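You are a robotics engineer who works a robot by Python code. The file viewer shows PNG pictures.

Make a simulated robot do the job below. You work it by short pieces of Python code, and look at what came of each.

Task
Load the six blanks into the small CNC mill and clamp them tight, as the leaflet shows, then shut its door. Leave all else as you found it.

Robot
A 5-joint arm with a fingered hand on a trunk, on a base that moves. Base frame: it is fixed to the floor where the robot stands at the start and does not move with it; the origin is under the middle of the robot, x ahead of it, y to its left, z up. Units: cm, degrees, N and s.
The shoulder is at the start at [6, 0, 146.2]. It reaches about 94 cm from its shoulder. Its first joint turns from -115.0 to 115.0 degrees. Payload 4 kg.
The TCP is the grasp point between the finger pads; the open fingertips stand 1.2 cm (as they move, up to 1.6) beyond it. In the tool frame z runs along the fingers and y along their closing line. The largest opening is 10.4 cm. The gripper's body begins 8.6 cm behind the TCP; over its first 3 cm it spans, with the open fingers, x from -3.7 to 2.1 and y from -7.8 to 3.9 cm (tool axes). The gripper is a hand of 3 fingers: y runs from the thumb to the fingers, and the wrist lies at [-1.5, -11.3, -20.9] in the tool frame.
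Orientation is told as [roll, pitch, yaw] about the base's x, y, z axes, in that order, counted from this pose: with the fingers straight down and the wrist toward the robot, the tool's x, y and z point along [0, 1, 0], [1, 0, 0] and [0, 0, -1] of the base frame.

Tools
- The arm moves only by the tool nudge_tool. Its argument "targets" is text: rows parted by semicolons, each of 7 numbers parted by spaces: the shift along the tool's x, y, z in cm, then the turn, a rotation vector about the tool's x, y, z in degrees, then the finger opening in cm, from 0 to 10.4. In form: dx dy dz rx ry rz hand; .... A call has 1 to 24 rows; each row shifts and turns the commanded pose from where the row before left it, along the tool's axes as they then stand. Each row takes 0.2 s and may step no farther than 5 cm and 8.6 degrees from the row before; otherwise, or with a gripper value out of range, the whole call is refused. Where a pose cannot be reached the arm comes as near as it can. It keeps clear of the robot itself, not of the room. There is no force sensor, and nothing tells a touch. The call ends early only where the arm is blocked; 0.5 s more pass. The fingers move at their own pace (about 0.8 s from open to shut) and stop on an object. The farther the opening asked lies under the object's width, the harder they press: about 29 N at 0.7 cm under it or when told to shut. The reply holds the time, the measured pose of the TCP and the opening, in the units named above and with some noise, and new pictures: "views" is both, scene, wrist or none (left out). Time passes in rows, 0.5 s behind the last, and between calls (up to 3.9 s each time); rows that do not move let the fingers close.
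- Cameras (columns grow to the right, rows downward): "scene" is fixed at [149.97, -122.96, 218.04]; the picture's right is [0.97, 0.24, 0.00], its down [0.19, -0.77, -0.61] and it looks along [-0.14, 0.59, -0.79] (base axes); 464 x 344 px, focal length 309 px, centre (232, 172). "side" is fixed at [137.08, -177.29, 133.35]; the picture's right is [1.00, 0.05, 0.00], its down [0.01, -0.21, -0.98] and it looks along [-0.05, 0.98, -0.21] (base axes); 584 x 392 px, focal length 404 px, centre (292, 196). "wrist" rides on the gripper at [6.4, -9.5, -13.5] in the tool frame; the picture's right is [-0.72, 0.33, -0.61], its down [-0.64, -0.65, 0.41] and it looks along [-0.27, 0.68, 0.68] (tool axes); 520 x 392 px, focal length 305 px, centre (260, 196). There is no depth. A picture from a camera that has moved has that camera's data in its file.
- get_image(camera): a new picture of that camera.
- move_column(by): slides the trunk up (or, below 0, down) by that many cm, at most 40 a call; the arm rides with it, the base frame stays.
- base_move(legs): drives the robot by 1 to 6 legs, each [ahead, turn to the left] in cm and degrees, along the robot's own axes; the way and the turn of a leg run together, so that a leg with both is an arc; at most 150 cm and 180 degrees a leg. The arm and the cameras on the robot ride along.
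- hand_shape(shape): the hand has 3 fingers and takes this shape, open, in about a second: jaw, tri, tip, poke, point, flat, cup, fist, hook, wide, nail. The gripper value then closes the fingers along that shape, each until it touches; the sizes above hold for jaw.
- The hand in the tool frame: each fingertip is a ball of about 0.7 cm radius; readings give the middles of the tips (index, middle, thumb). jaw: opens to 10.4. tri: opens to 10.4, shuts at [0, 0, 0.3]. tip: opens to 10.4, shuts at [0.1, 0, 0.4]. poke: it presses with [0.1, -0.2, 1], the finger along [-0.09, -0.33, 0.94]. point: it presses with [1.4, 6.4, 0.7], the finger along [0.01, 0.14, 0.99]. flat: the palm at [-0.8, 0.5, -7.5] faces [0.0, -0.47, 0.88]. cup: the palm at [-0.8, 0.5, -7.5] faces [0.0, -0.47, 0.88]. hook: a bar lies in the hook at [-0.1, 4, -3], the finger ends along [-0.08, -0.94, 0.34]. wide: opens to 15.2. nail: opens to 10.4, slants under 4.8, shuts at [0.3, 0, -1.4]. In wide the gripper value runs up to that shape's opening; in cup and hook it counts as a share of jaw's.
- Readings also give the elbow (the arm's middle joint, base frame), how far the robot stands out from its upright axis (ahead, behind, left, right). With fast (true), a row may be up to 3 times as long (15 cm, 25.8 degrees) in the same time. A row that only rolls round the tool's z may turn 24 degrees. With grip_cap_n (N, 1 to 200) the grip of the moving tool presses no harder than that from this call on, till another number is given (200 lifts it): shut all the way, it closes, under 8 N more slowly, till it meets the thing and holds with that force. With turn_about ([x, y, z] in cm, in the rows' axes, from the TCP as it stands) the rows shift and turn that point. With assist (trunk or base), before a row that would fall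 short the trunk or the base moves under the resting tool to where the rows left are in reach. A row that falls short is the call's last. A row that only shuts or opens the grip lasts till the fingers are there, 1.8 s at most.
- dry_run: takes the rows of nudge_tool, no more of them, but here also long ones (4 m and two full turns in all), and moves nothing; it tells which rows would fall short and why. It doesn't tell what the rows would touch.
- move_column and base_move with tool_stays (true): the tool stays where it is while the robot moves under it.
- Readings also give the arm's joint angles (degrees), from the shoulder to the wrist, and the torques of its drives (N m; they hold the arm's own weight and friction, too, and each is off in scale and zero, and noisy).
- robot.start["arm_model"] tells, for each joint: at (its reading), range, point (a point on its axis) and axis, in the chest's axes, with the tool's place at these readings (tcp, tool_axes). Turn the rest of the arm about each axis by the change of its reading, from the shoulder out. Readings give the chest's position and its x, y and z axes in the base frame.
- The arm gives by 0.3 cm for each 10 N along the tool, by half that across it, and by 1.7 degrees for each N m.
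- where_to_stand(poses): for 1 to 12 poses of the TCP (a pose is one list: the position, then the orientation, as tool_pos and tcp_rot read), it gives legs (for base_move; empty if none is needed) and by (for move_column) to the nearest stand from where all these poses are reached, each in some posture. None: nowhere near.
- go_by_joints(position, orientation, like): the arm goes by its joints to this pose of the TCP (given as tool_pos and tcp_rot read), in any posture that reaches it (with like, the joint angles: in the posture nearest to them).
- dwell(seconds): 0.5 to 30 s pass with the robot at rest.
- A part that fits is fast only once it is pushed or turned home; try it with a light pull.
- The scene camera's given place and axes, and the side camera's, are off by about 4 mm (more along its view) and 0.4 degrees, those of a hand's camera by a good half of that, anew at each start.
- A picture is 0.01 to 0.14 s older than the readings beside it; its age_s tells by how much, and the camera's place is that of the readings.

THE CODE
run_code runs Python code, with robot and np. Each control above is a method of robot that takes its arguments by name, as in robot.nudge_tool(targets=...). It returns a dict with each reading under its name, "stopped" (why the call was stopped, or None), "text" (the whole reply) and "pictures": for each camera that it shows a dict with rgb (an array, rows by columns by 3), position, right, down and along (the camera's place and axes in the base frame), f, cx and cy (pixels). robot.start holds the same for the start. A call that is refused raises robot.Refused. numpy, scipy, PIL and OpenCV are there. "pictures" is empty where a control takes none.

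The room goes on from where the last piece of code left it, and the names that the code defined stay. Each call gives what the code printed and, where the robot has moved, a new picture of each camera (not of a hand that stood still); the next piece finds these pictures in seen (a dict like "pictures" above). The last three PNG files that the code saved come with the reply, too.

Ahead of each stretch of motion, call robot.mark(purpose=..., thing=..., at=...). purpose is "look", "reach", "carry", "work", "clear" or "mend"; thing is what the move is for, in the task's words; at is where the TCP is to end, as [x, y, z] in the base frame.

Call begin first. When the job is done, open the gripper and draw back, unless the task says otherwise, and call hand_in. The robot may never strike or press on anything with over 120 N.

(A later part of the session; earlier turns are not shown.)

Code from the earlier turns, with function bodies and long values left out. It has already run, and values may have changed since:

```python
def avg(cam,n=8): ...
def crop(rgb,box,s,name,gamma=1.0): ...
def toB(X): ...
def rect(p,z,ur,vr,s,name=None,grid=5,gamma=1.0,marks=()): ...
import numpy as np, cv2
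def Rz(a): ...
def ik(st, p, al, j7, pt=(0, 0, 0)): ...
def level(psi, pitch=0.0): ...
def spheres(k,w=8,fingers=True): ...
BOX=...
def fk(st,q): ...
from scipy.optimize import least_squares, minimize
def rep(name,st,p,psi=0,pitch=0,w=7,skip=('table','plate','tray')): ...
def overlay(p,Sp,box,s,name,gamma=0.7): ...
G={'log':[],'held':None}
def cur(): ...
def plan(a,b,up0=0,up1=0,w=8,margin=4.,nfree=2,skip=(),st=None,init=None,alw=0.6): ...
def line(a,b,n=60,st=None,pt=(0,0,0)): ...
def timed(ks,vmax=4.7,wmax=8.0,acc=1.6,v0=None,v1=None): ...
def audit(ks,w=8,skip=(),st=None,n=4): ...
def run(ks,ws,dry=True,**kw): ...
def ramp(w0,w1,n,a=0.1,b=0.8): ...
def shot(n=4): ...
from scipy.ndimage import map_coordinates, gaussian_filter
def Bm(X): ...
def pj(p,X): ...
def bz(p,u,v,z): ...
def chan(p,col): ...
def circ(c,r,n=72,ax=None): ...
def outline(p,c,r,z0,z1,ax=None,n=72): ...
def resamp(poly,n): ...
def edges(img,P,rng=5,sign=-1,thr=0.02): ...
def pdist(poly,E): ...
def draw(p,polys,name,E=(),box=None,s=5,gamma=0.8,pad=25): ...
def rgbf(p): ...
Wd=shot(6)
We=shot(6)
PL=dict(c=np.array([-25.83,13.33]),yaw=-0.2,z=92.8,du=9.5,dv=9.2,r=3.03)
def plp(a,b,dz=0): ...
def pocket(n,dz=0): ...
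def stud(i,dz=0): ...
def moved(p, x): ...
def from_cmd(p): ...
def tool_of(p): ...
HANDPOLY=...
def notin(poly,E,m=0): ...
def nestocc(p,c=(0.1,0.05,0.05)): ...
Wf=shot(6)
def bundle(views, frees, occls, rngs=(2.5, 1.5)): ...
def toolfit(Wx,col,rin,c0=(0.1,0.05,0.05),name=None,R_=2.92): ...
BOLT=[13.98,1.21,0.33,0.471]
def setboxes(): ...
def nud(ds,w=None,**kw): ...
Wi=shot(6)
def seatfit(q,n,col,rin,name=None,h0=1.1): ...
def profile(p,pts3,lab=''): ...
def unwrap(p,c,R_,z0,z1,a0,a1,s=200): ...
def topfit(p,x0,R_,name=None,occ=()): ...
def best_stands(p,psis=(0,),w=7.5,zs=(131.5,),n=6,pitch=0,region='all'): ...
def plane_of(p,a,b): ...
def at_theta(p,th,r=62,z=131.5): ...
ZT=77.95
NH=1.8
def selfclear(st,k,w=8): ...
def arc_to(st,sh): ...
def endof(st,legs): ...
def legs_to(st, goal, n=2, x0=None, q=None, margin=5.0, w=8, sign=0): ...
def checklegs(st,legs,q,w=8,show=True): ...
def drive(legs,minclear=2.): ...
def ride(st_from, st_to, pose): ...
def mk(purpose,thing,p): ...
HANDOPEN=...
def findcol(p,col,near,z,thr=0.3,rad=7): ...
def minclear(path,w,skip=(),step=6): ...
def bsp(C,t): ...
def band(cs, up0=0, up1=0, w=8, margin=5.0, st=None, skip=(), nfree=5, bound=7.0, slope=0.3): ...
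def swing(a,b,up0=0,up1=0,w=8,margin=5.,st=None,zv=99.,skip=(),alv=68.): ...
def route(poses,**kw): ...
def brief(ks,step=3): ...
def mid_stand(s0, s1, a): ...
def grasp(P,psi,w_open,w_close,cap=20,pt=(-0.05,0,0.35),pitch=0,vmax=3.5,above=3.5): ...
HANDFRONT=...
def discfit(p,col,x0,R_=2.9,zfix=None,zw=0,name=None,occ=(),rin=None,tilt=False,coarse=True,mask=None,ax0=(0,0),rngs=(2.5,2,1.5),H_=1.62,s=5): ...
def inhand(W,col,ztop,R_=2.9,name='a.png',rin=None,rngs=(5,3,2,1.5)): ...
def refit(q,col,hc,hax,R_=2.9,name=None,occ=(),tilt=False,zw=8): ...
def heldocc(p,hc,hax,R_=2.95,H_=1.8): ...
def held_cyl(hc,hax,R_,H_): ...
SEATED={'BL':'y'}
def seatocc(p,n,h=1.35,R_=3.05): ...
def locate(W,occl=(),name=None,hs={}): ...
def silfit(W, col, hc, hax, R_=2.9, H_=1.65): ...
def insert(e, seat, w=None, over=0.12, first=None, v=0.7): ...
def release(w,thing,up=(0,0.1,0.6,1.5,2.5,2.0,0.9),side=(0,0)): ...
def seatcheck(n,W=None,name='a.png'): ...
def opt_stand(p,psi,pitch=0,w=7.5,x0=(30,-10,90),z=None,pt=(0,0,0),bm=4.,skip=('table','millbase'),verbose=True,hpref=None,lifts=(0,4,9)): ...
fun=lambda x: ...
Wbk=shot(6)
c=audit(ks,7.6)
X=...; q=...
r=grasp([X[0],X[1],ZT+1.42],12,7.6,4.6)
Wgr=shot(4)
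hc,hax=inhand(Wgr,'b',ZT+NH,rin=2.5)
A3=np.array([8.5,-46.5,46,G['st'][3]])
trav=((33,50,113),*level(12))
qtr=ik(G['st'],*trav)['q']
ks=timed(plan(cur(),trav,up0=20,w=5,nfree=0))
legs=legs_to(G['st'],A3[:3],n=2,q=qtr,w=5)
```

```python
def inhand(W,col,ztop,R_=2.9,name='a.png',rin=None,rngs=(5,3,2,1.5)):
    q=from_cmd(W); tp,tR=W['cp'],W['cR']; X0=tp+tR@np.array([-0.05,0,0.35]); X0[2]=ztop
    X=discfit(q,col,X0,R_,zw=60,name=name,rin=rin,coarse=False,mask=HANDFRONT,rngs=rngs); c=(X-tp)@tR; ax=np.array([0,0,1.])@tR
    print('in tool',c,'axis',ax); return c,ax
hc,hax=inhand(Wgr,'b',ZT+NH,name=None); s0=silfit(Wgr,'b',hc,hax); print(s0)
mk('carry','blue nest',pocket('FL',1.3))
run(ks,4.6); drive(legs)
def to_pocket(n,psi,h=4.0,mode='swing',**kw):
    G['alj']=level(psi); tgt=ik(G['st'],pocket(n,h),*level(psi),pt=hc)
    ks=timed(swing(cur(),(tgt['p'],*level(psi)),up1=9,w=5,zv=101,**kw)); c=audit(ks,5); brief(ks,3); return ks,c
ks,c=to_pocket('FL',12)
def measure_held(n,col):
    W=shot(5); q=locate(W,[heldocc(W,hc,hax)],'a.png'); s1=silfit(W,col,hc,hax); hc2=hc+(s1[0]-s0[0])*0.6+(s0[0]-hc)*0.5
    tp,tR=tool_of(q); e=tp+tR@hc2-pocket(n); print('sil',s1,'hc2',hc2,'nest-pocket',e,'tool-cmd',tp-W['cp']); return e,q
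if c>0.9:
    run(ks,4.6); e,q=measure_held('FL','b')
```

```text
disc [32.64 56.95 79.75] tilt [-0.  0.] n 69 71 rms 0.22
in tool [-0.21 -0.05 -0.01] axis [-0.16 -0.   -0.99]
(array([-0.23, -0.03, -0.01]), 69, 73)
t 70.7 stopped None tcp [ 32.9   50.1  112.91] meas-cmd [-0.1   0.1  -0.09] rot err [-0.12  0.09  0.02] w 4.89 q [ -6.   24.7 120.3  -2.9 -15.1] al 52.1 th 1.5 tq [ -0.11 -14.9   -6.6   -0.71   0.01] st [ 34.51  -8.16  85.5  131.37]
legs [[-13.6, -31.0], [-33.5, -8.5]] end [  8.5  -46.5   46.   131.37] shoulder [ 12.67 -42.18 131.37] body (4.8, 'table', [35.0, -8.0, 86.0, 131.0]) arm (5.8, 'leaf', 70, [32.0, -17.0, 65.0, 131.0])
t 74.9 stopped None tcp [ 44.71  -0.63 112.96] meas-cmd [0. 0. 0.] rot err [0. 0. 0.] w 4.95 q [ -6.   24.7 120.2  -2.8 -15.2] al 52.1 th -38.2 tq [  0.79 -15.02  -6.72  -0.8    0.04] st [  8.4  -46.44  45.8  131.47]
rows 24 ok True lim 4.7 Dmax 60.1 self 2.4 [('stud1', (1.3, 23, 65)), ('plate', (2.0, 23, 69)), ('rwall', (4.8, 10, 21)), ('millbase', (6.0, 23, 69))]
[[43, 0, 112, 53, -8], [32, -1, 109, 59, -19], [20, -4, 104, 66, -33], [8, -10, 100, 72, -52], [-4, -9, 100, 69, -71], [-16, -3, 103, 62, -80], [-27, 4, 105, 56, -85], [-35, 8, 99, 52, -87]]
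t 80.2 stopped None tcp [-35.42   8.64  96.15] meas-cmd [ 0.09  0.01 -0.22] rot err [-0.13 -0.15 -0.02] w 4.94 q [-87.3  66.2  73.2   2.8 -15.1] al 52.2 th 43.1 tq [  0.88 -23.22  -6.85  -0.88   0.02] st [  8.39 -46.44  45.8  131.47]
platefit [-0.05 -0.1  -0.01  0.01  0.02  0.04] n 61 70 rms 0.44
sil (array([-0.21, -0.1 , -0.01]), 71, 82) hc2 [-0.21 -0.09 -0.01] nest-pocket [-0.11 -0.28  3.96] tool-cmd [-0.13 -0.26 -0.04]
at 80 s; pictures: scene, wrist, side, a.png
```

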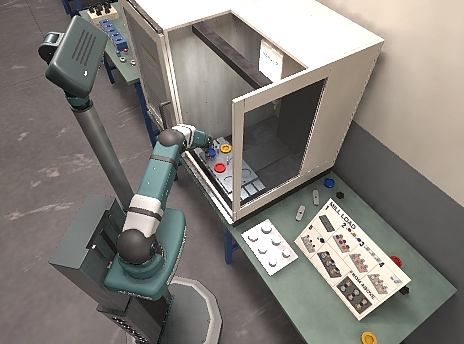

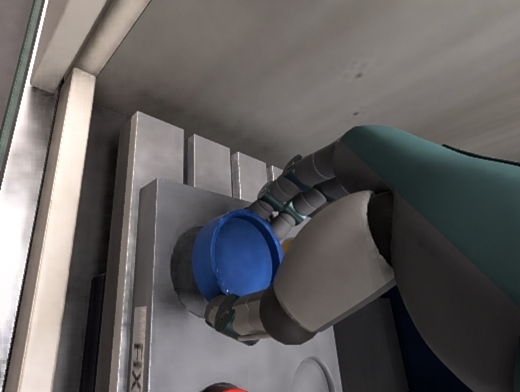

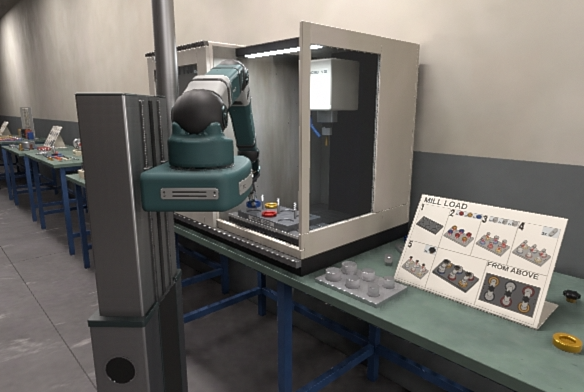

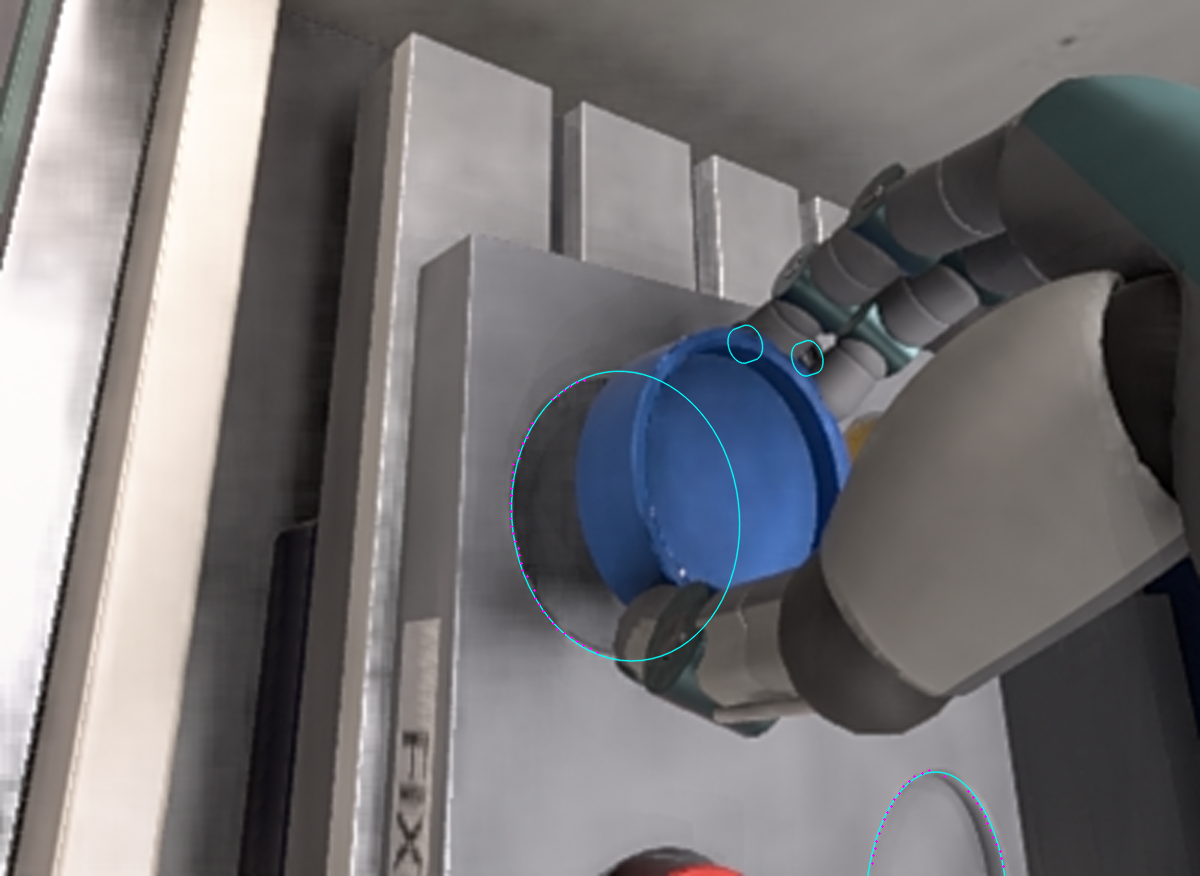

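```python
lib9=r'''
PE=[15.13,8.92]
def line_edges(p,img,A,Bp,rg,thr=0.012,n=80,sign=0):
    t=np.linspace(0,1,n)[:,None]; P3=A*(1-t)+Bp*t; P3=P3[(Bm(P3)-p['position'])@p['along']>5]
    if len(P3)<3: return np.zeros((0,2))
    P=pj(p,P3); T=P[-1]-P[0]; T/=np.linalg.norm(T); N=np.array([T[1],-T[0]])
    ts=np.arange(-rg,rg+.01,0.25); Q=P[:,None]+ts[None,:,None]*N
    ins=(Q[...,0].min(1)>1)&(Q[...,1].min(1)>1)&(Q[...,0].max(1)<img.shape[1]-1)&(Q[...,1].max(1)<img.shape[0]-1)
    g=np.gradient(map_coordinates(gaussian_filter(img,0.5),[Q[...,1]-.5,Q[...,0]-.5],order=3,mode='nearest'),0.25,axis=1); g=np.abs(g) if sign==0 else g*sign
    j=g[:,1:-1].argmax(1)+1; i=np.arange(len(P)); a,b,c=g[i,j-1],g[i,j],g[i,j+1]
    tt=ts[j]+0.25*np.clip(0.5*(a-c)/np.minimum(a-2*b+c,-1e-9),-1,1); ok=(b>thr)&ins&(j>1)&(j<len(ts)-2)
    return (P+tt[:,None]*N)[ok]
def line_res(p,A,Bp,E):
    n=np.cross(Bm(A)-p['position'],Bm(Bp)-p['position']); l=np.array([n@p['right'],n@p['down'],(n@p['along'])*p['f']])
    return ((E[:,0]-p['cx'])*l[0]+(E[:,1]-p['cy'])*l[1]+l[2])/np.hypot(l[0],l[1])
def plate_lines(pe=None):
    a,b=PE if pe is None else pe
    return [(plp(-a,-b),plp(a,-b)),(plp(-a,b),plp(a,b)),(plp(-a,-b),plp(-a,b)),(plp(a,-b),plp(a,b))]
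def platefit(p,free=('FL','FM','FR','BL','BM','BR'),occl=(),name=None,rngs=(4,2.5,1.5),rotw=6.,extra=(),box=(0,60,400,392),lines=True,quiet=False):
    x=np.zeros(6); g=chan(p,'g')
    feats=[(lambda q,n=n:pj(q,circ(pocket(n),PL['r'])),g,1,0.008,pocket(n)) for n in free]
    feats+=[(lambda q,c=plp(a*BOLT[0],b*BOLT[1]):outline(q,c,BOLT[3],PL['z'],PL['z']+BOLT[2],n=24),g,1,0.02,plp(a*BOLT[0],b*BOLT[1])) for a in(-1,1) for b in(-1,1)]+list(extra)
    feats=[f for f in feats if (Bm(f[4])-p['position'])@p['along']>7]; LN=plate_lines() if lines else []
    for rg in rngs:
        q=moved(p,x); Es=[]; EL=[]
        occ=[HANDPOLY if G.get('w',9)<6 else HANDOPEN]+list(occl)+[outline(q,stud(i),0.5,PL['z'],PL['z']+6.3) for i in range(3) if (Bm(stud(i,6.3))-p['position'])@p['along']>2]
        for fn,img,sg,th,_ in feats:
            c=fn(q); L=np.linalg.norm(np.diff(c,axis=0),axis=1).sum()
            E=edges(img,resamp(c,int(np.clip(L/2.5,16,160))),rg,sg,th)
            for o in occ: E=E[notin(o,E,3)]
            Es.append(E)
        for A,Bp in LN:
            E=line_edges(q,g,A,Bp,rg)
            for o in occ: E=E[notin(o,E,3)]
            EL.append(E)
        def res(x):
            q=moved(p,x); return np.concatenate([pdist(f[0](q),E) for f,E in zip(feats,Es) if len(E)]+[line_res(q,*l,E) for l,E in zip(LN,EL)]+[np.zeros(0)])
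        def full(x):
            d=res(x); c=max(0.4,rg/5); return np.concatenate([np.sign(d)*c*np.sqrt(np.log1p((d/c)**2)),x[3:]*rotw,x[:3]*3.0])
        x=least_squares(full,x).x
    d=res(x); q=moved(p,x); inl=abs(d)<0.8
    if name: draw(q,[f[0](q) for f in feats]+[pj(q,np.array(l)) for l in LN if ((Bm(np.array(l))-q['position'])@q['along']).min()>1],name,np.vstack(Es+EL),box=box,s=2)
    if not quiet: print('platefit',x,'n',inl.sum(),len(d),'rms %.2f'%np.sqrt((d[inl]**2).mean()))
    return q
'''
open('lib9.py','w').write(lib9); exec(lib9)
Wfm=[s for s in G['shots'] if abs(s['t']-49.5)<0.2][0]; Wfm2=[s for s in G['shots'] if abs(s['t']-54.2)<0.2][0]
for Wx,fr,oc in ((Wd,('FL','BL','FR'),[nestocc(Wd)]),(We,('FL','BL','BM'),[nestocc(We)]),(Wf,('FL','BL','BM'),[nestocc(Wf)]),(Wfm,('FL','FM','FR','BR'),[nestocc(Wfm),seatocc(Wfm,'BL')]),(Wfm2,('FL','BM','FR','BR'),[seatocc(Wfm2,'FM'),seatocc(Wfm2,'BL')])):
    qq=platefit(Wx,fr,oc,lines=False,quiet=True); out=[]
    for i,l in enumerate(plate_lines()):
        E=line_edges(qq,chan(Wx,'g'),*l,5)
        for o in oc+[HANDOPEN]: E=E[notin(o,E,3)]
        if len(E)>8:
            P=np.array([bz(qq,*e_,PL['z']) for e_ in E]); Pl=(P-plp(0,0))@Rz(PL['yaw']); v_=Pl[:,1 if i<2 else 0]; out.append((i,len(E),np.percentile(v_,[25,50,75]).round(2).tolist()))
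    print(out)
```

```text
[(0, 54, [-8.86, -8.85, -8.85]), (1, 20, [8.93, 8.95, 8.96]), (2, 64, [-15.15, -15.11, -15.08]), (3, 38, [15.09, 15.1, 15.11])]
[(2, 64, [-15.08, -15.07, -15.06])]
[(1, 13, [8.82, 8.87, 8.87]), (2, 62, [-15.09, -15.07, -15.06])]
[(0, 54, [-8.86, -8.84, -8.83]), (1, 14, [8.94, 8.96, 8.96]), (2, 49, [-15.17, -15.09, -15.01])]
[(0, 56, [-8.84, -8.82, -8.81]), (1, 18, [8.79, 8.87, 8.89]), (2, 60, [-15.12, -15.09, -15.05])]
at 80 s; pictures: none, as the robot has not moved
```

```python
PE[:]=[15.09,8.86]
e,q=measure_held('FL','b')
def settle(n,col):
    W=shot(4); q=locate(W,[heldocc(W,hc,hax)]); s1=silfit(W,col,hc,hax); tp,tR=tool_of(q); e=tp+tR@(hc+s1[0]-s0[0])-pocket(n); print('sil',s1,'nest-pocket',e,'tool-cmd',tp-W['cp'])
    c=pocket(n); draw(q,[pj(q,circ(c,PL['r'])),pj(q,circ(c+[0,0,e[2]],2.9))],'b.png',s=5); return e
if np.hypot(*e[:2])<0.5:
    r=insert(e,1.5,over=0.05); e2=settle('FL','b')
```

```text
platefit [-0.02 -0.   -0.12 -0.01  0.04 -0.11] n 130 138 rms 0.27
sil (array([-0.21, -0.1 , -0.01]), 70, 82) hc2 [-0.21 -0.09 -0.01] nest-pocket [-0.06 -0.18  3.84] tool-cmd [-0.08 -0.16 -0.16]
t 81.6 stopped None tcp [-35.41   8.72  93.96] meas-cmd [ 0.05 -0.08 -0.02] rot err [ 0.07 -0.05  0.13] w 4.95 q [-87.1  69.5  71.    1.6 -15.2] al 52.1 th 42.9 tq [  0.49 -21.38  -6.57  -0.78  -0.01] st [  8.38 -46.46  45.8  131.43]
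platefit [ 0.03 -0.07 -0.09 -0.03  0.06 -0.08] n 93 97 rms 0.24
sil (array([-0.11, -0.18, -0.02]), 52, 76) nest-pocket [ 0.05 -0.13  1.51] tool-cmd [-0.07 -0.13 -0.1 ]
at 82 s; pictures: scene, wrist, side, a.png, b.png
```

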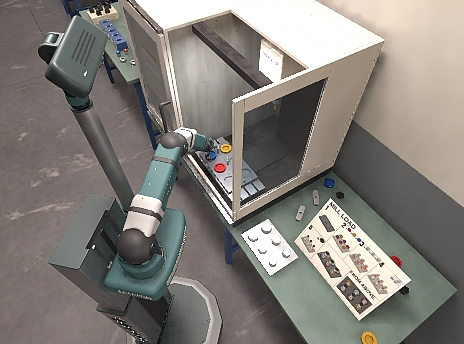

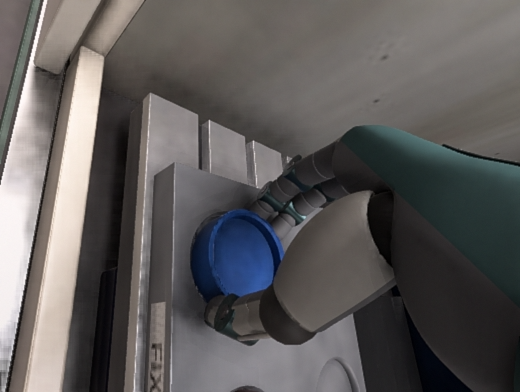

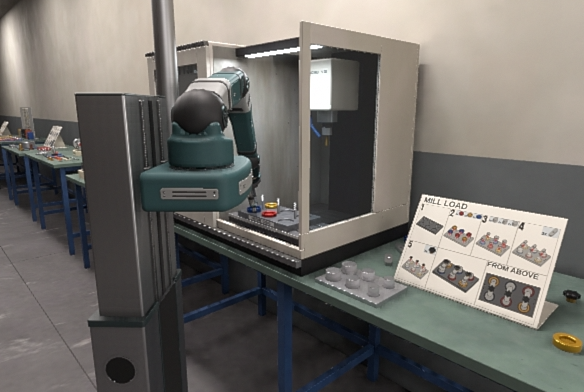

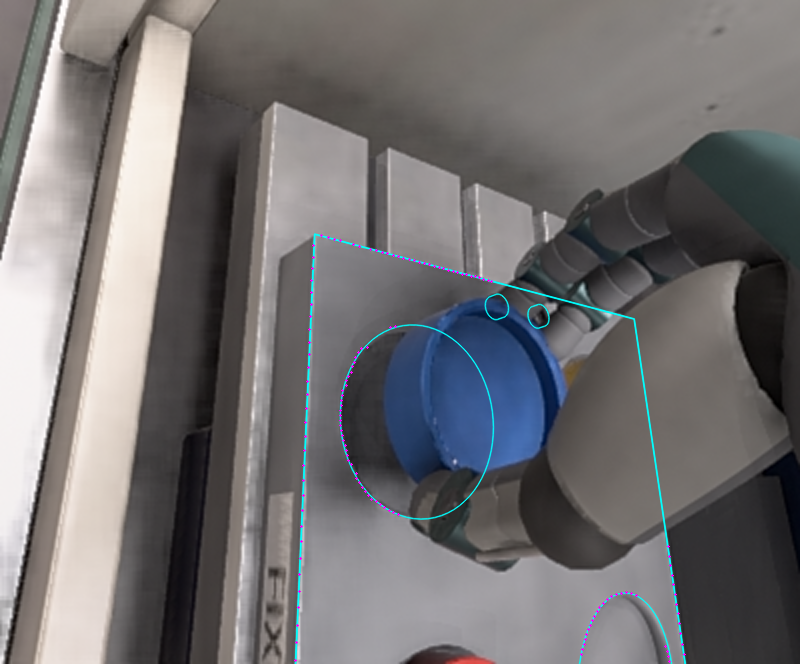

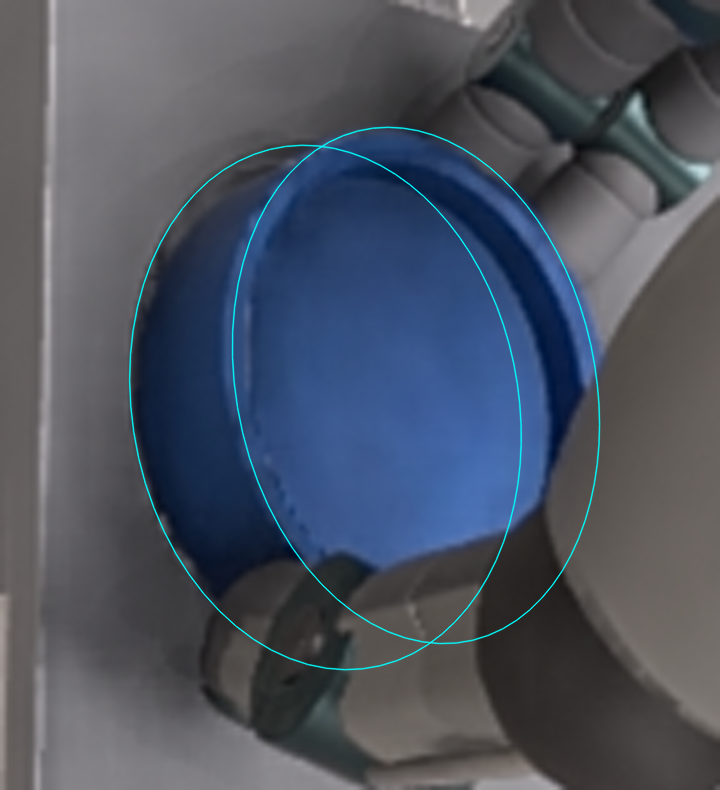

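```python
r=release(6.1,'blue nest',up=(0,0,0.15,0.6,1.5,2.5,2.0,0.9))
q=seatcheck('FL'); SEATED['FL']='b'
SB1=np.array([35,-10,88,G['st'][3]]); rep('blue1',SB1,(6.1,59,79.7),0,w=7.2)
hov=((15,50,113),*level(0)); trav=ride(SB1,G['st'],hov); qtr=ik(G['st'],*trav)['q']; print(trav,qtr)
legs=legs_to(G['st'],SB1[:3],n=2,q=qtr); checklegs(G['st'],legs,qtr)
ks=timed(swing(cur(),trav,up0=2,w=7.2,zv=101)); audit(ks,7.2); brief(ks,3)
```

```text
t 84.3 stopped None tcp [-35.34   8.75 101.42] meas-cmd [ 0.12 -0.06 -0.21] rot err [ 0.01 -0.13  0.13] w 6.12 q [-87.2  59.8  76.5   5.8 -15.2] al 52.1 th 43.0 tq [  0.88 -21.78  -7.25  -0.62   0.01] st [  8.38 -46.46  45.8  131.42]
platefit [-0.05 -0.09  0.01 -0.01  0.02 -0.06] n 146 153 rms 0.28
disc [-35.37   8.9   93.36] tilt [-2.29  1.35] n 124 135 rms 0.27
seat FL [-0.01  0.13  0.96]
blue1 th 23.6 q [-26.  91.  52.  -0.  -0.] D 65.7 True [('rwall', 1.5, 31), ('millbase', 1.8, 39), ('wall', 3.3, 49)] self 19.2
(array([ 33.86,  11.42, 113.  ]), np.float64(53.0010777846664), np.float64(-0.0)) [-21.02  30.8  109.07   3.13  -0.  ]
legs [[36.1, 7.4], [9.7, 34.8]] end [ 35.   -10.    87.99 131.42] shoulder [ 35.21  -4.   131.42] body (6.6, 'leg2', [35.0, -10.0, 88.0, 131.0]) arm (6.8, 'leaf', 34, [23.0, -30.0, 50.0, 131.0])
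rows 22 ok True lim 4.7 Dmax 58.2 self 2.4 [('stud1', (3.5, 0, 44)), ('rwall', (4.9, 10, 21)), ('stud2', (7.2, 2, 44)), ('lbody', (7.5, 0, 39))]
[[-35, 8, 103, 53, -87], [-24, 2, 103, 59, -84], [-13, -6, 101, 66, -78], [0, -12, 99, 73, -66], [10, -8, 101, 71, -47], [19, 1, 106, 64, -34], [29, 9, 111, 56, -25], [34, 11, 113, 53, -21]]
at 84 s; pictures: scene, wrist, side, a.png
```

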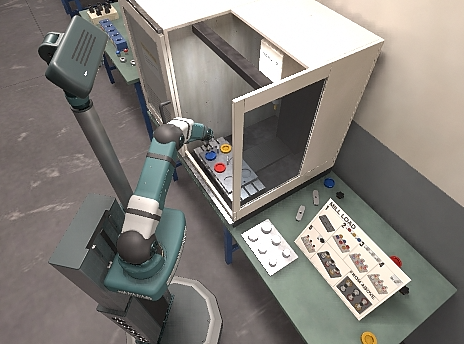

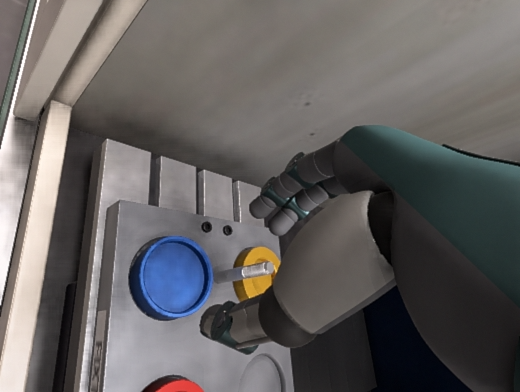

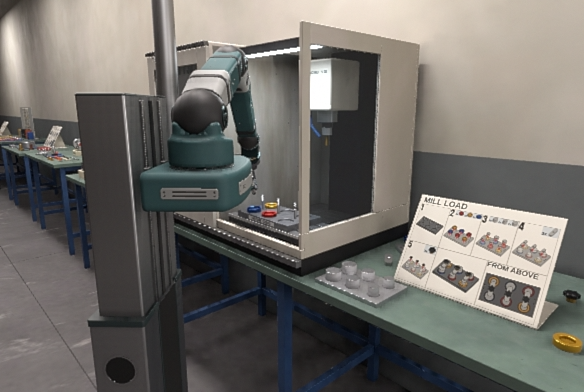

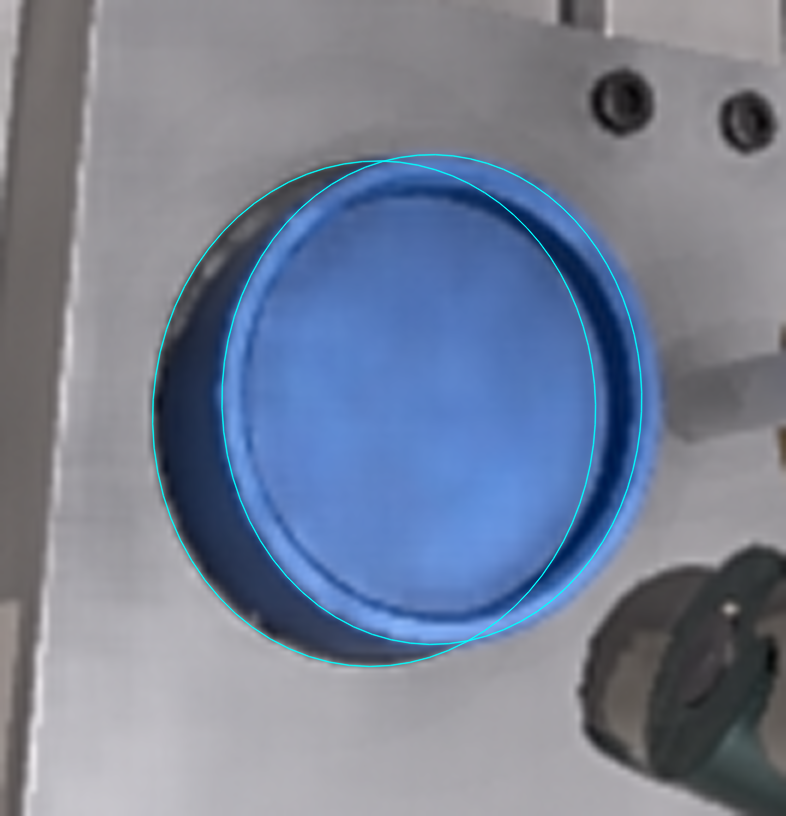

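```python
def tiltfit(q,n,col,name='a.png',x0=(0,0,1.4,0,0)):
    c=pocket(n); ic=chan(q,col); ig=rgbf(q); x=np.array(x0,float)
    occ=[HANDOPEN]+[outline(q,stud(i),0.55,PL['z'],PL['z']+6.3) for i in range(3) if 2<(Bm(stud(i,6.3))-q['position'])@q['along']<(Bm(c)-q['position'])@q['along']]
    top=lambda x:pj(q,circ(c+x[:3],2.9,72,(x[3],x[4],1))); cam=toB(q['position'])-c; cam[2]=0; cam/=np.linalg.norm(cam); dirn=pj(q,c+cam)-pj(q,c); dirn/=np.linalg.norm(dirn)
    for rg in (6,3,2):
        P=resamp(top(x),160); cen=P.mean(0); side=lambda E:((E-cen)@dirn)/np.linalg.norm(E-cen,axis=1)
        E1=edges(ic,P,rg,-1,0.02); E1=E1[side(E1)<0.0]; E2=edges(chan(q,'g'),P,min(rg,3),-1,0.01); E2=E2[side(E2)>0.25]; E=np.vstack([E1,E2])
        for o in occ: E=E[notin(o,E,2)]
        x=least_squares(lambda x:np.r_[pdist(top(x),E),(x[:2]-x[3:]*1.3)*25],x,loss='soft_l1',f_scale=0.6).x
    print('tilt fit',n,x[:3],'tilt deg',np.degrees(x[3:]),'rms %.2f'%np.sqrt((pdist(top(x),E)**2).mean()))
    if name: draw(q,[top(x),pj(q,circ(c,PL['r']))],name,E,s=6)
    return x
tiltfit(q,'FL','b')
qq=platefit(Wfm2,('FL','BM','FR','BR'),[seatocc(Wfm2,'FM'),seatocc(Wfm2,'BL')]); tiltfit(qq,'FM','r',None)
qq=platefit(Wi,('FL','BM'),[seatocc(Wi,'BL')]); tiltfit(qq,'BL','y',None)
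D2=avg('side',4); crop(D2['rgb'],(235,192,295,225),16,'b.png',0.8)
```

```text
tilt fit FL [-0.05  0.07  1.04] tilt deg [-0.   2.7] rms 0.54
platefit [-0.03 -0.08 -0.04  0.14 -0.05 -0.08] n 284 289 rms 0.28
tilt fit FM [0.02 0.01 1.14] tilt deg [0.54 0.36] rms 0.21
platefit [-0.01  0.07  0.12  0.01  0.06 -0.01] n 199 202 rms 0.21
tilt fit BL [ 0.02 -0.02  1.4 ] tilt deg [ 1.3  -0.13] rms 0.37
at 84 s; pictures: a.png, b.png
```

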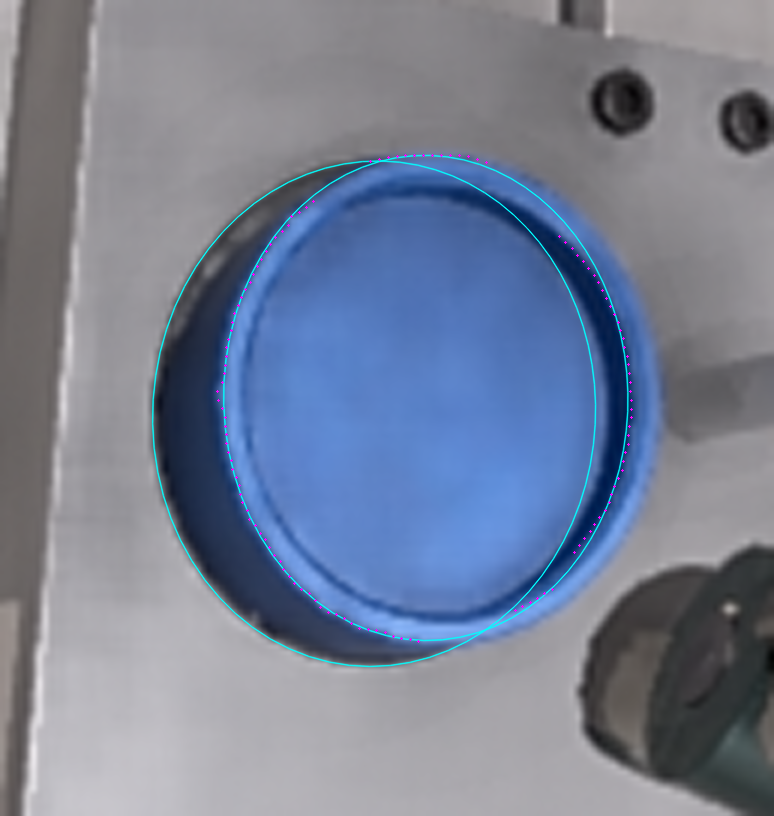

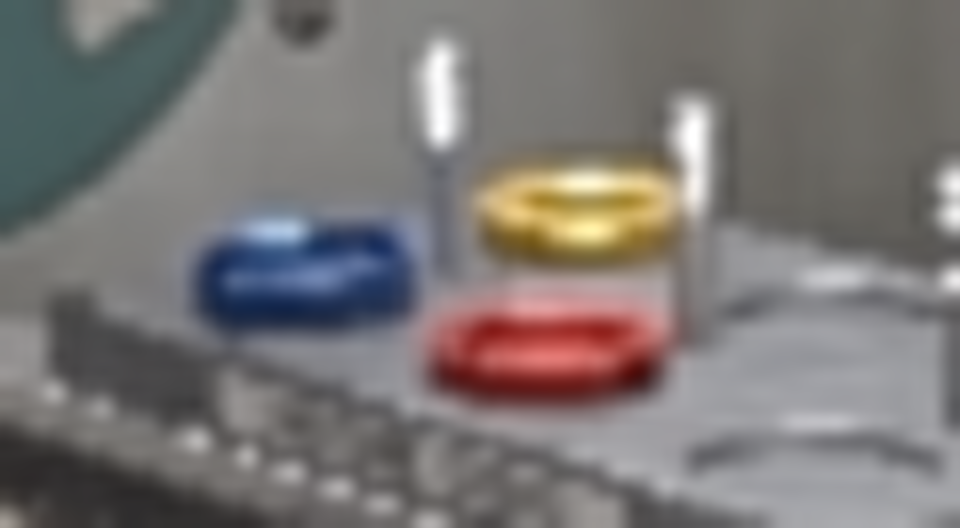

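```python
def press_home(n,psi,floor,drag=(0,-0.3),thing='nest',off=(0,0,0),start=(0,0.5),depth=0.15):
    c=pocket(n,floor+1.3)-np.array(off); al,j7=level(psi); mk('mend',thing,c)
    a=c+[start[0],start[1],1.6]; b=c+[start[0],start[1],0.15]; d=c+[start[0]+drag[0],start[1]+drag[1],-depth]
    k1=timed(line(cur(),(a,al,j7)),vmax=1.6,acc=1.0,v1=1.0); k2=timed(line((a,al,j7),(b,al,j7),8)+line((b,al,j7),(d,al,j7),8)[1:],vmax=0.5,acc=0.5,v1=0.2)
    ks=k1+k2; audit(ks,0.3,skip=('plate','millbase'))
    return run(ks,0.3)
r=press_home('FL',12,0.45,thing='blue nest',off=tool_of(q)[0]-G['cp'])
W=shot(3); crop(W['rgb'],(150,170,330,350),4,'b.png',0.8)
mk('clear','blue nest',G['cp']+[0,0,7.5])
r=nud([(0,0,0.5),(0,0,1.5),(0,0,2.3),(0,0,2.2),(0,0,1.0)],w=[0.3,0.3,0.3,3,5])
q=seatcheck('FL'); D2=avg('side',4); crop(D2['rgb'],(235,192,295,225),12,'c.png',0.8)
```

```text
rows 10 ok True lim 25.0 Dmax 61.1 self 4.3 [('stud1', (0.7, 5, 48)), ('lbody', (7.8, 0, 43)), ('stud2', (8.6, 4, 54)), ('rwall', (10.9, 7, 12))]
t 86.8 stopped None tcp [-35.42   9.23  94.11] meas-cmd [-0.1   0.02 -0.16] rot err [0.05 0.09 0.05] w 0.62 q [-86.9  69.5  70.5   1.9 -15. ] al 51.9 th 42.7 tq [  0.49 -21.21  -5.31  -0.29   0.04] st [  8.37 -46.47  45.8  131.4 ]
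t 88.4 stopped None tcp [-35.26   9.32 101.58] meas-cmd [ 0.06  0.12 -0.19] rot err [-0.01  0.01  0.05] w 4.78 q [-86.8  60.   75.5   6.5 -15.1] al 52.0 th 42.6 tq [  0.55 -21.86  -7.45  -0.6   -0.03] st [  8.37 -46.47  45.8  131.4 ]
platefit [ 0.02 -0.04  0.03  0.   -0.   -0.05] n 171 180 rms 0.26
disc [-35.55   9.2   92.8 ] tilt [ 2.49 -2.67] n 127 135 rms 0.30
seat FL [-0.2   0.44  0.39]
at 88 s; pictures: scene, wrist, side, b.png, a.png, c.png
```

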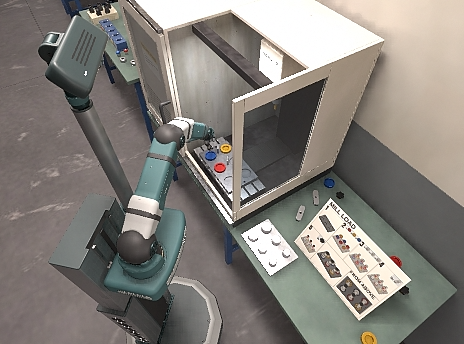

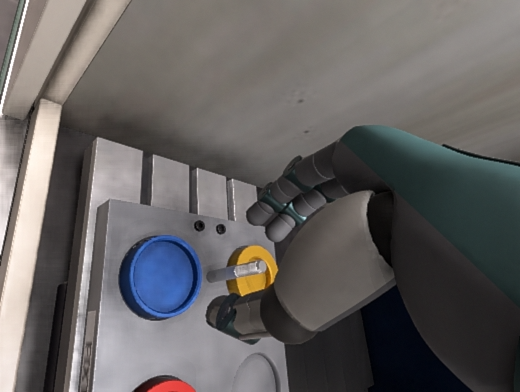

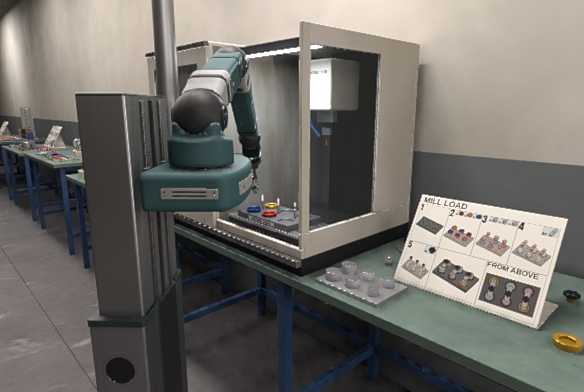

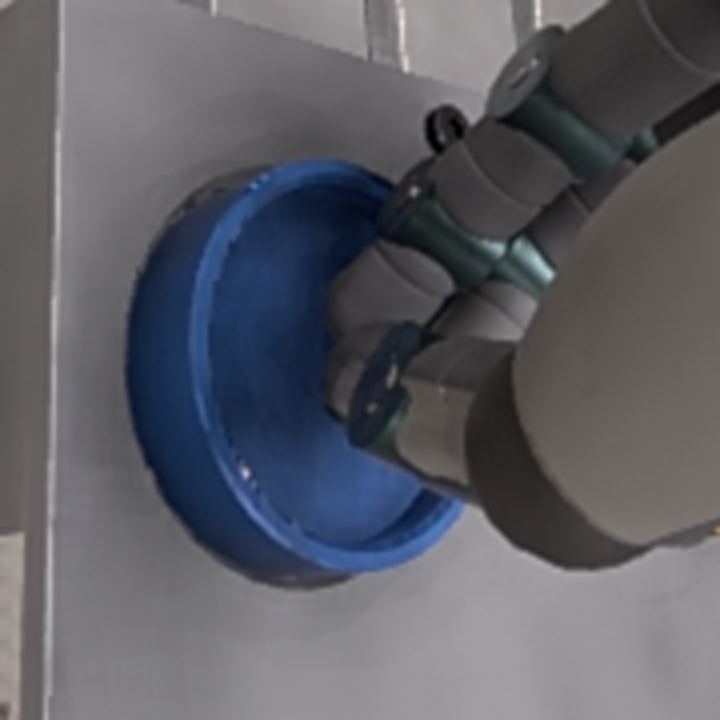

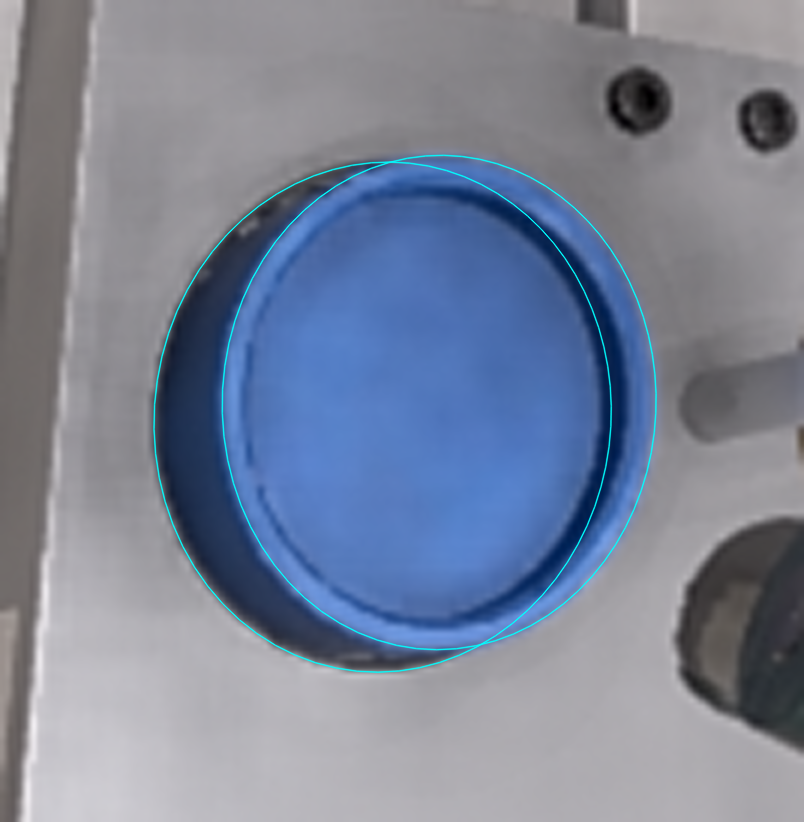

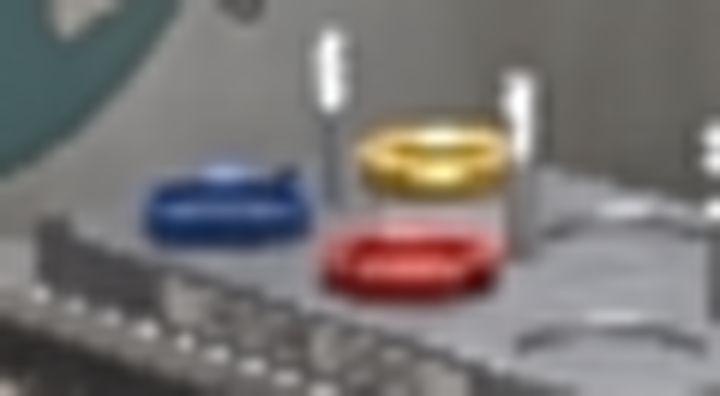

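```python
SB1=np.array([35,-10,88,G['st'][3]])
hov=((15,50,113),*level(0)); trav=ride(SB1,G['st'],hov); qtr=ik(G['st'],*trav)['q']
legs=legs_to(G['st'],SB1[:3],n=2,q=qtr,x0=[[36,7],[10,35]]); c2=checklegs(G['st'],legs,qtr)
ks=timed(swing(cur(),trav,up0=2,w=7.2,zv=101)); c=audit(ks,7.2)
if c>2.5 and c2>4:
    mk('reach','blue nest',(6.1,59,79.7))
    r=run(ks,ramp(5,7.2,len(ks),0.3,0.9)); drive(legs); Wbk2=shot(6)
    rect(Wbk2,79.3,(-5,45),(35,70),22,'a.png',5,0.75)
    q=from_cmd(Wbk2); X=findcol(q,'b',(6,59),79,thr=0.25); X=discfit(q,'b',[X[0],X[1],ZT+NH],zw=60)
```

```text
legs [[36.2, 7.4], [9.7, 34.8]] end [ 35.   -10.    87.99 131.4 ] shoulder [ 35.21  -4.   131.4 ] body (6.6, 'leg2', [35.0, -10.0, 88.0, 131.0]) arm (6.8, 'leaf', 34, [23.0, -30.0, 50.0, 131.0])
rows 22 ok True lim 4.7 Dmax 58.4 self 2.5 [('stud1', (3.5, 0, 44)), ('rwall', (4.9, 10, 21)), ('stud2', (7.0, 2, 44)), ('lbody', (7.7, 0, 39))]
t 93.3 stopped None tcp [ 33.89  11.2  113.05] meas-cmd [ 0.04 -0.22  0.05] rot err [ 0.   -0.    0.28] w 7.31 q [-21.1  30.7 109.5   2.9  -0.2] al 53.1 th -23.1 tq [  1.01 -17.43  -6.59  -0.83  -0.02] st [  8.37 -46.47  45.8  131.39]
legs [[36.2, 7.4], [9.7, 34.8]] end [ 35.   -10.    87.99 131.39] shoulder [ 35.21  -4.01 131.39] body (6.6, 'leg2', [35.0, -10.0, 88.0, 131.0]) arm (6.6, 'leaf', 34, [24.0, -28.0, 51.0, 131.0])
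t 97.5 stopped None tcp [ 13.95  49.86 112.95] meas-cmd [0. 0. 0.] rot err [0. 0. 0.] w 7.32 q [-21.1  30.7 109.5   2.7  -0.3] al 52.9 th 20.3 tq [  1.06 -16.43  -6.8   -0.75   0.02] st [ 35.19  -9.34  89.2  131.59]
disc [ 6.24 59.32 79.75] tilt [-0.  0.] n 135 142 rms 0.33
at 98 s; pictures: scene, wrist, side, a.png
```

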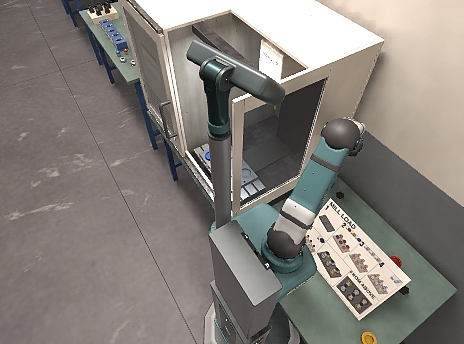

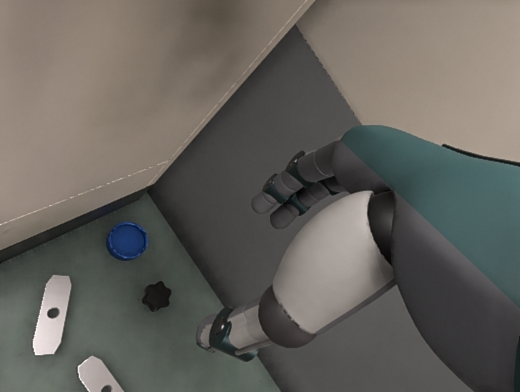

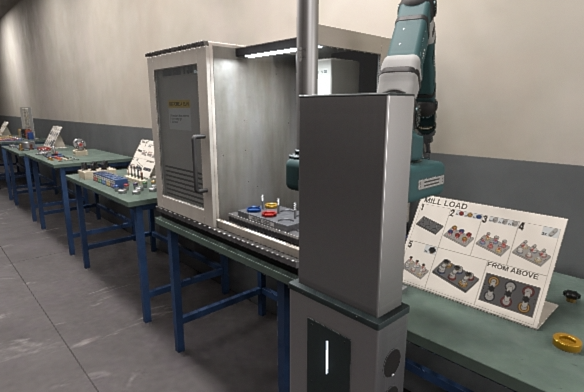

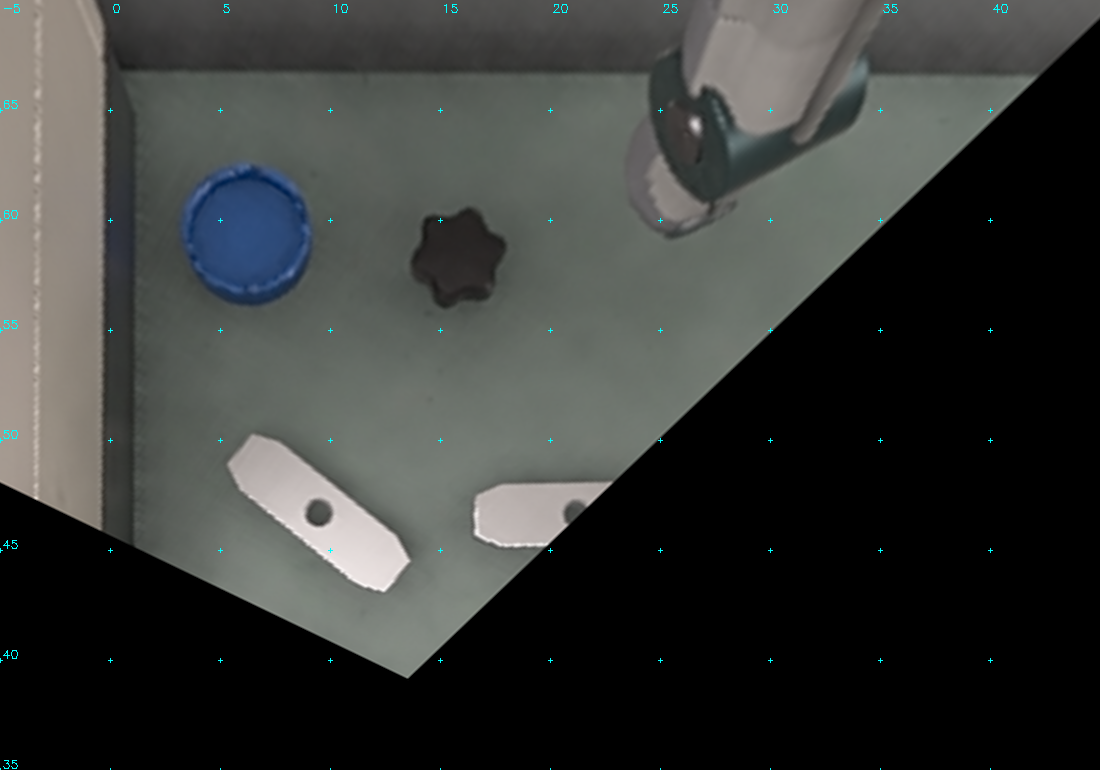

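```python
BOX['rwall2']=(-2,0.9,25,65,78,158)
ks=timed(plan(cur(),((X[0]+0.9,X[1]-0.3,85.5),*level(0)),up1=10,w=7.0,nfree=0)); c=audit(ks,7.0)
if c>1.2:
    r=run(ks,7.0); W=shot(5); q=from_cmd(W); X=discfit(q,'b',[X[0],X[1],ZT+NH],zw=60)
    rect(q,78,(-3,22),(45,70),32,'a.png',5,0.7); print(toB(q['position']))
```

```text
rows 10 ok True lim 38.7 Dmax 62.4 self 20.1 [('rwall2', (1.9, 9, 31)), ('rwall', (2.5, 9, 31)), ('millbase', (3.1, 9, 39)), ('wall', (3.3, 8, 49))]
t 99.9 stopped None tcp [ 7.16 58.95 85.57] meas-cmd [ 0.02 -0.07  0.07] rot err [ 0.03 -0.31  0.08] w 7.15 q [-23.8  80.   65.7  -2.6  -0.3] al 53.1 th 23.0 tq [  1.05 -22.87  -5.35  -0.84   0.  ] st [ 35.2   -9.33  89.2  131.59]
disc [ 6.19 59.44 79.75] tilt [0. 0.] n 134 143 rms 0.29
[ 5.01 47.77 99.05]
at 100 s; pictures: scene, wrist, side, a.png
```

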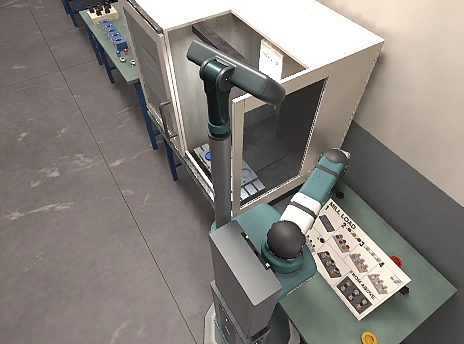

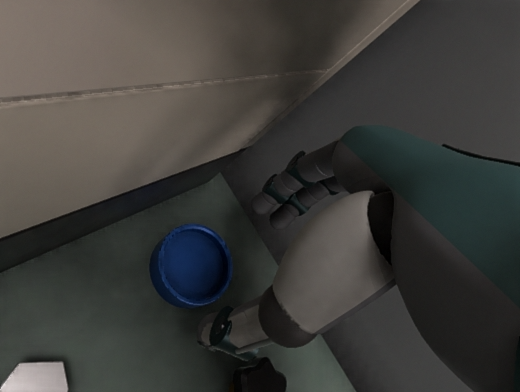

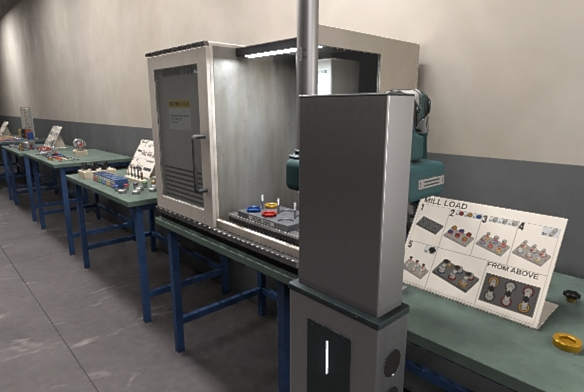

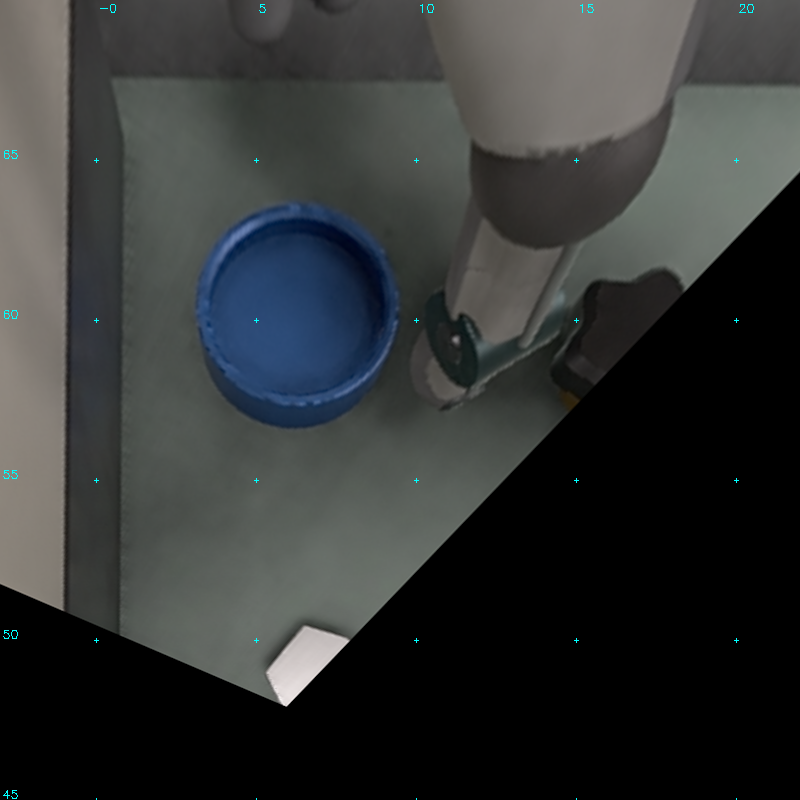

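```python
r=grasp([X[0],X[1]-0.03,ZT+1.42],0,7.0,4.6); print(r['fingertips'])
Wgr=shot(5); hc,hax=inhand(Wgr,'b',ZT+NH,rin=2.5); G['held']=held_cyl(hc,hax,2.9,1.8); s0=silfit(Wgr,'b',hc,hax); print(s0)
A3=np.array([6,-47.5,42,G['st'][3]]); rep('BM',A3,pocket('BM',1.4),0,w=5.9)
trav=((15,50,113),*level(0)); qtr=ik(G['st'],*trav)['q']
ks=timed(route([cur(),((8,58,88),*level(0)),((13,53,108),*level(0)),trav],up0=3,w=5,nfree=2,skip=('table',),margin=4)); audit(ks,5,skip=('table',))
legs=legs_to(G['st'],A3[:3],n=2,q=qtr,w=5,x0=[[-10,-35],[-38,-10]]); checklegs(G['st'],legs,qtr,5)
```

```text
rows 5 ok True lim 50.4 Dmax 65.6 self 19.5 [('rwall2', (1.0, 4, 31)), ('rwall', (1.6, 4, 31)), ('wall', (2.9, 2, 49)), ('leaf', (4.6, 4, 15))]
t 102.5 stopped None tcp [ 6.   59.51 79.63] meas-cmd [-0.14  0.12 -0.09] rot err [-0.14 -0.17  0.03] w 4.96 q [-24.4  91.5  51.7  -0.1  -0.1] al 53.1 th 23.6 tq [  0.68 -23.23  -6.31  -0.74   0.02] st [ 35.2   -9.33  89.2  131.59]
[[0.59, 3.21, 0.34], [-1.11, 3.02, 0.36], [0.05, -3.48, 0.34]]
disc [ 6.37 59.21 79.75] tilt [-0. -0.] n 54 59 rms 0.34
in tool [-0.14 -0.26 -0.03] axis [ 0. -0. -1.]
(array([-0.12, -0.21, -0.03]), 59, 65)
BM th 29.2 q [-77.  72.  66.   5.  -0.] D 62.4 True [('stud2', 0.5, 59), ('rwall', 3.7, 13), ('millbase', 4.3, 34)] self 7.3
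rows 11 ok True lim 36.6 Dmax 64.7 self 19.6 [('rwall2', (1.2, 0, 31)), ('rwall', (1.8, 0, 31)), ('millbase', (2.4, 0, 39)), ('wall', (3.7, 0, 49))]
legs [[-11.2, -36.6], [-37.8, -10.6]] end [  6.   -47.5   42.   131.59] shoulder [ 10.46 -43.49 131.59] body (6.3, 'leg2', [35.0, -9.0, 89.0, 132.0]) arm (6.1, 'leaf', 67, [31.0, -21.0, 52.0, 132.0])
at 103 s; pictures: scene, wrist, side, a.png
```

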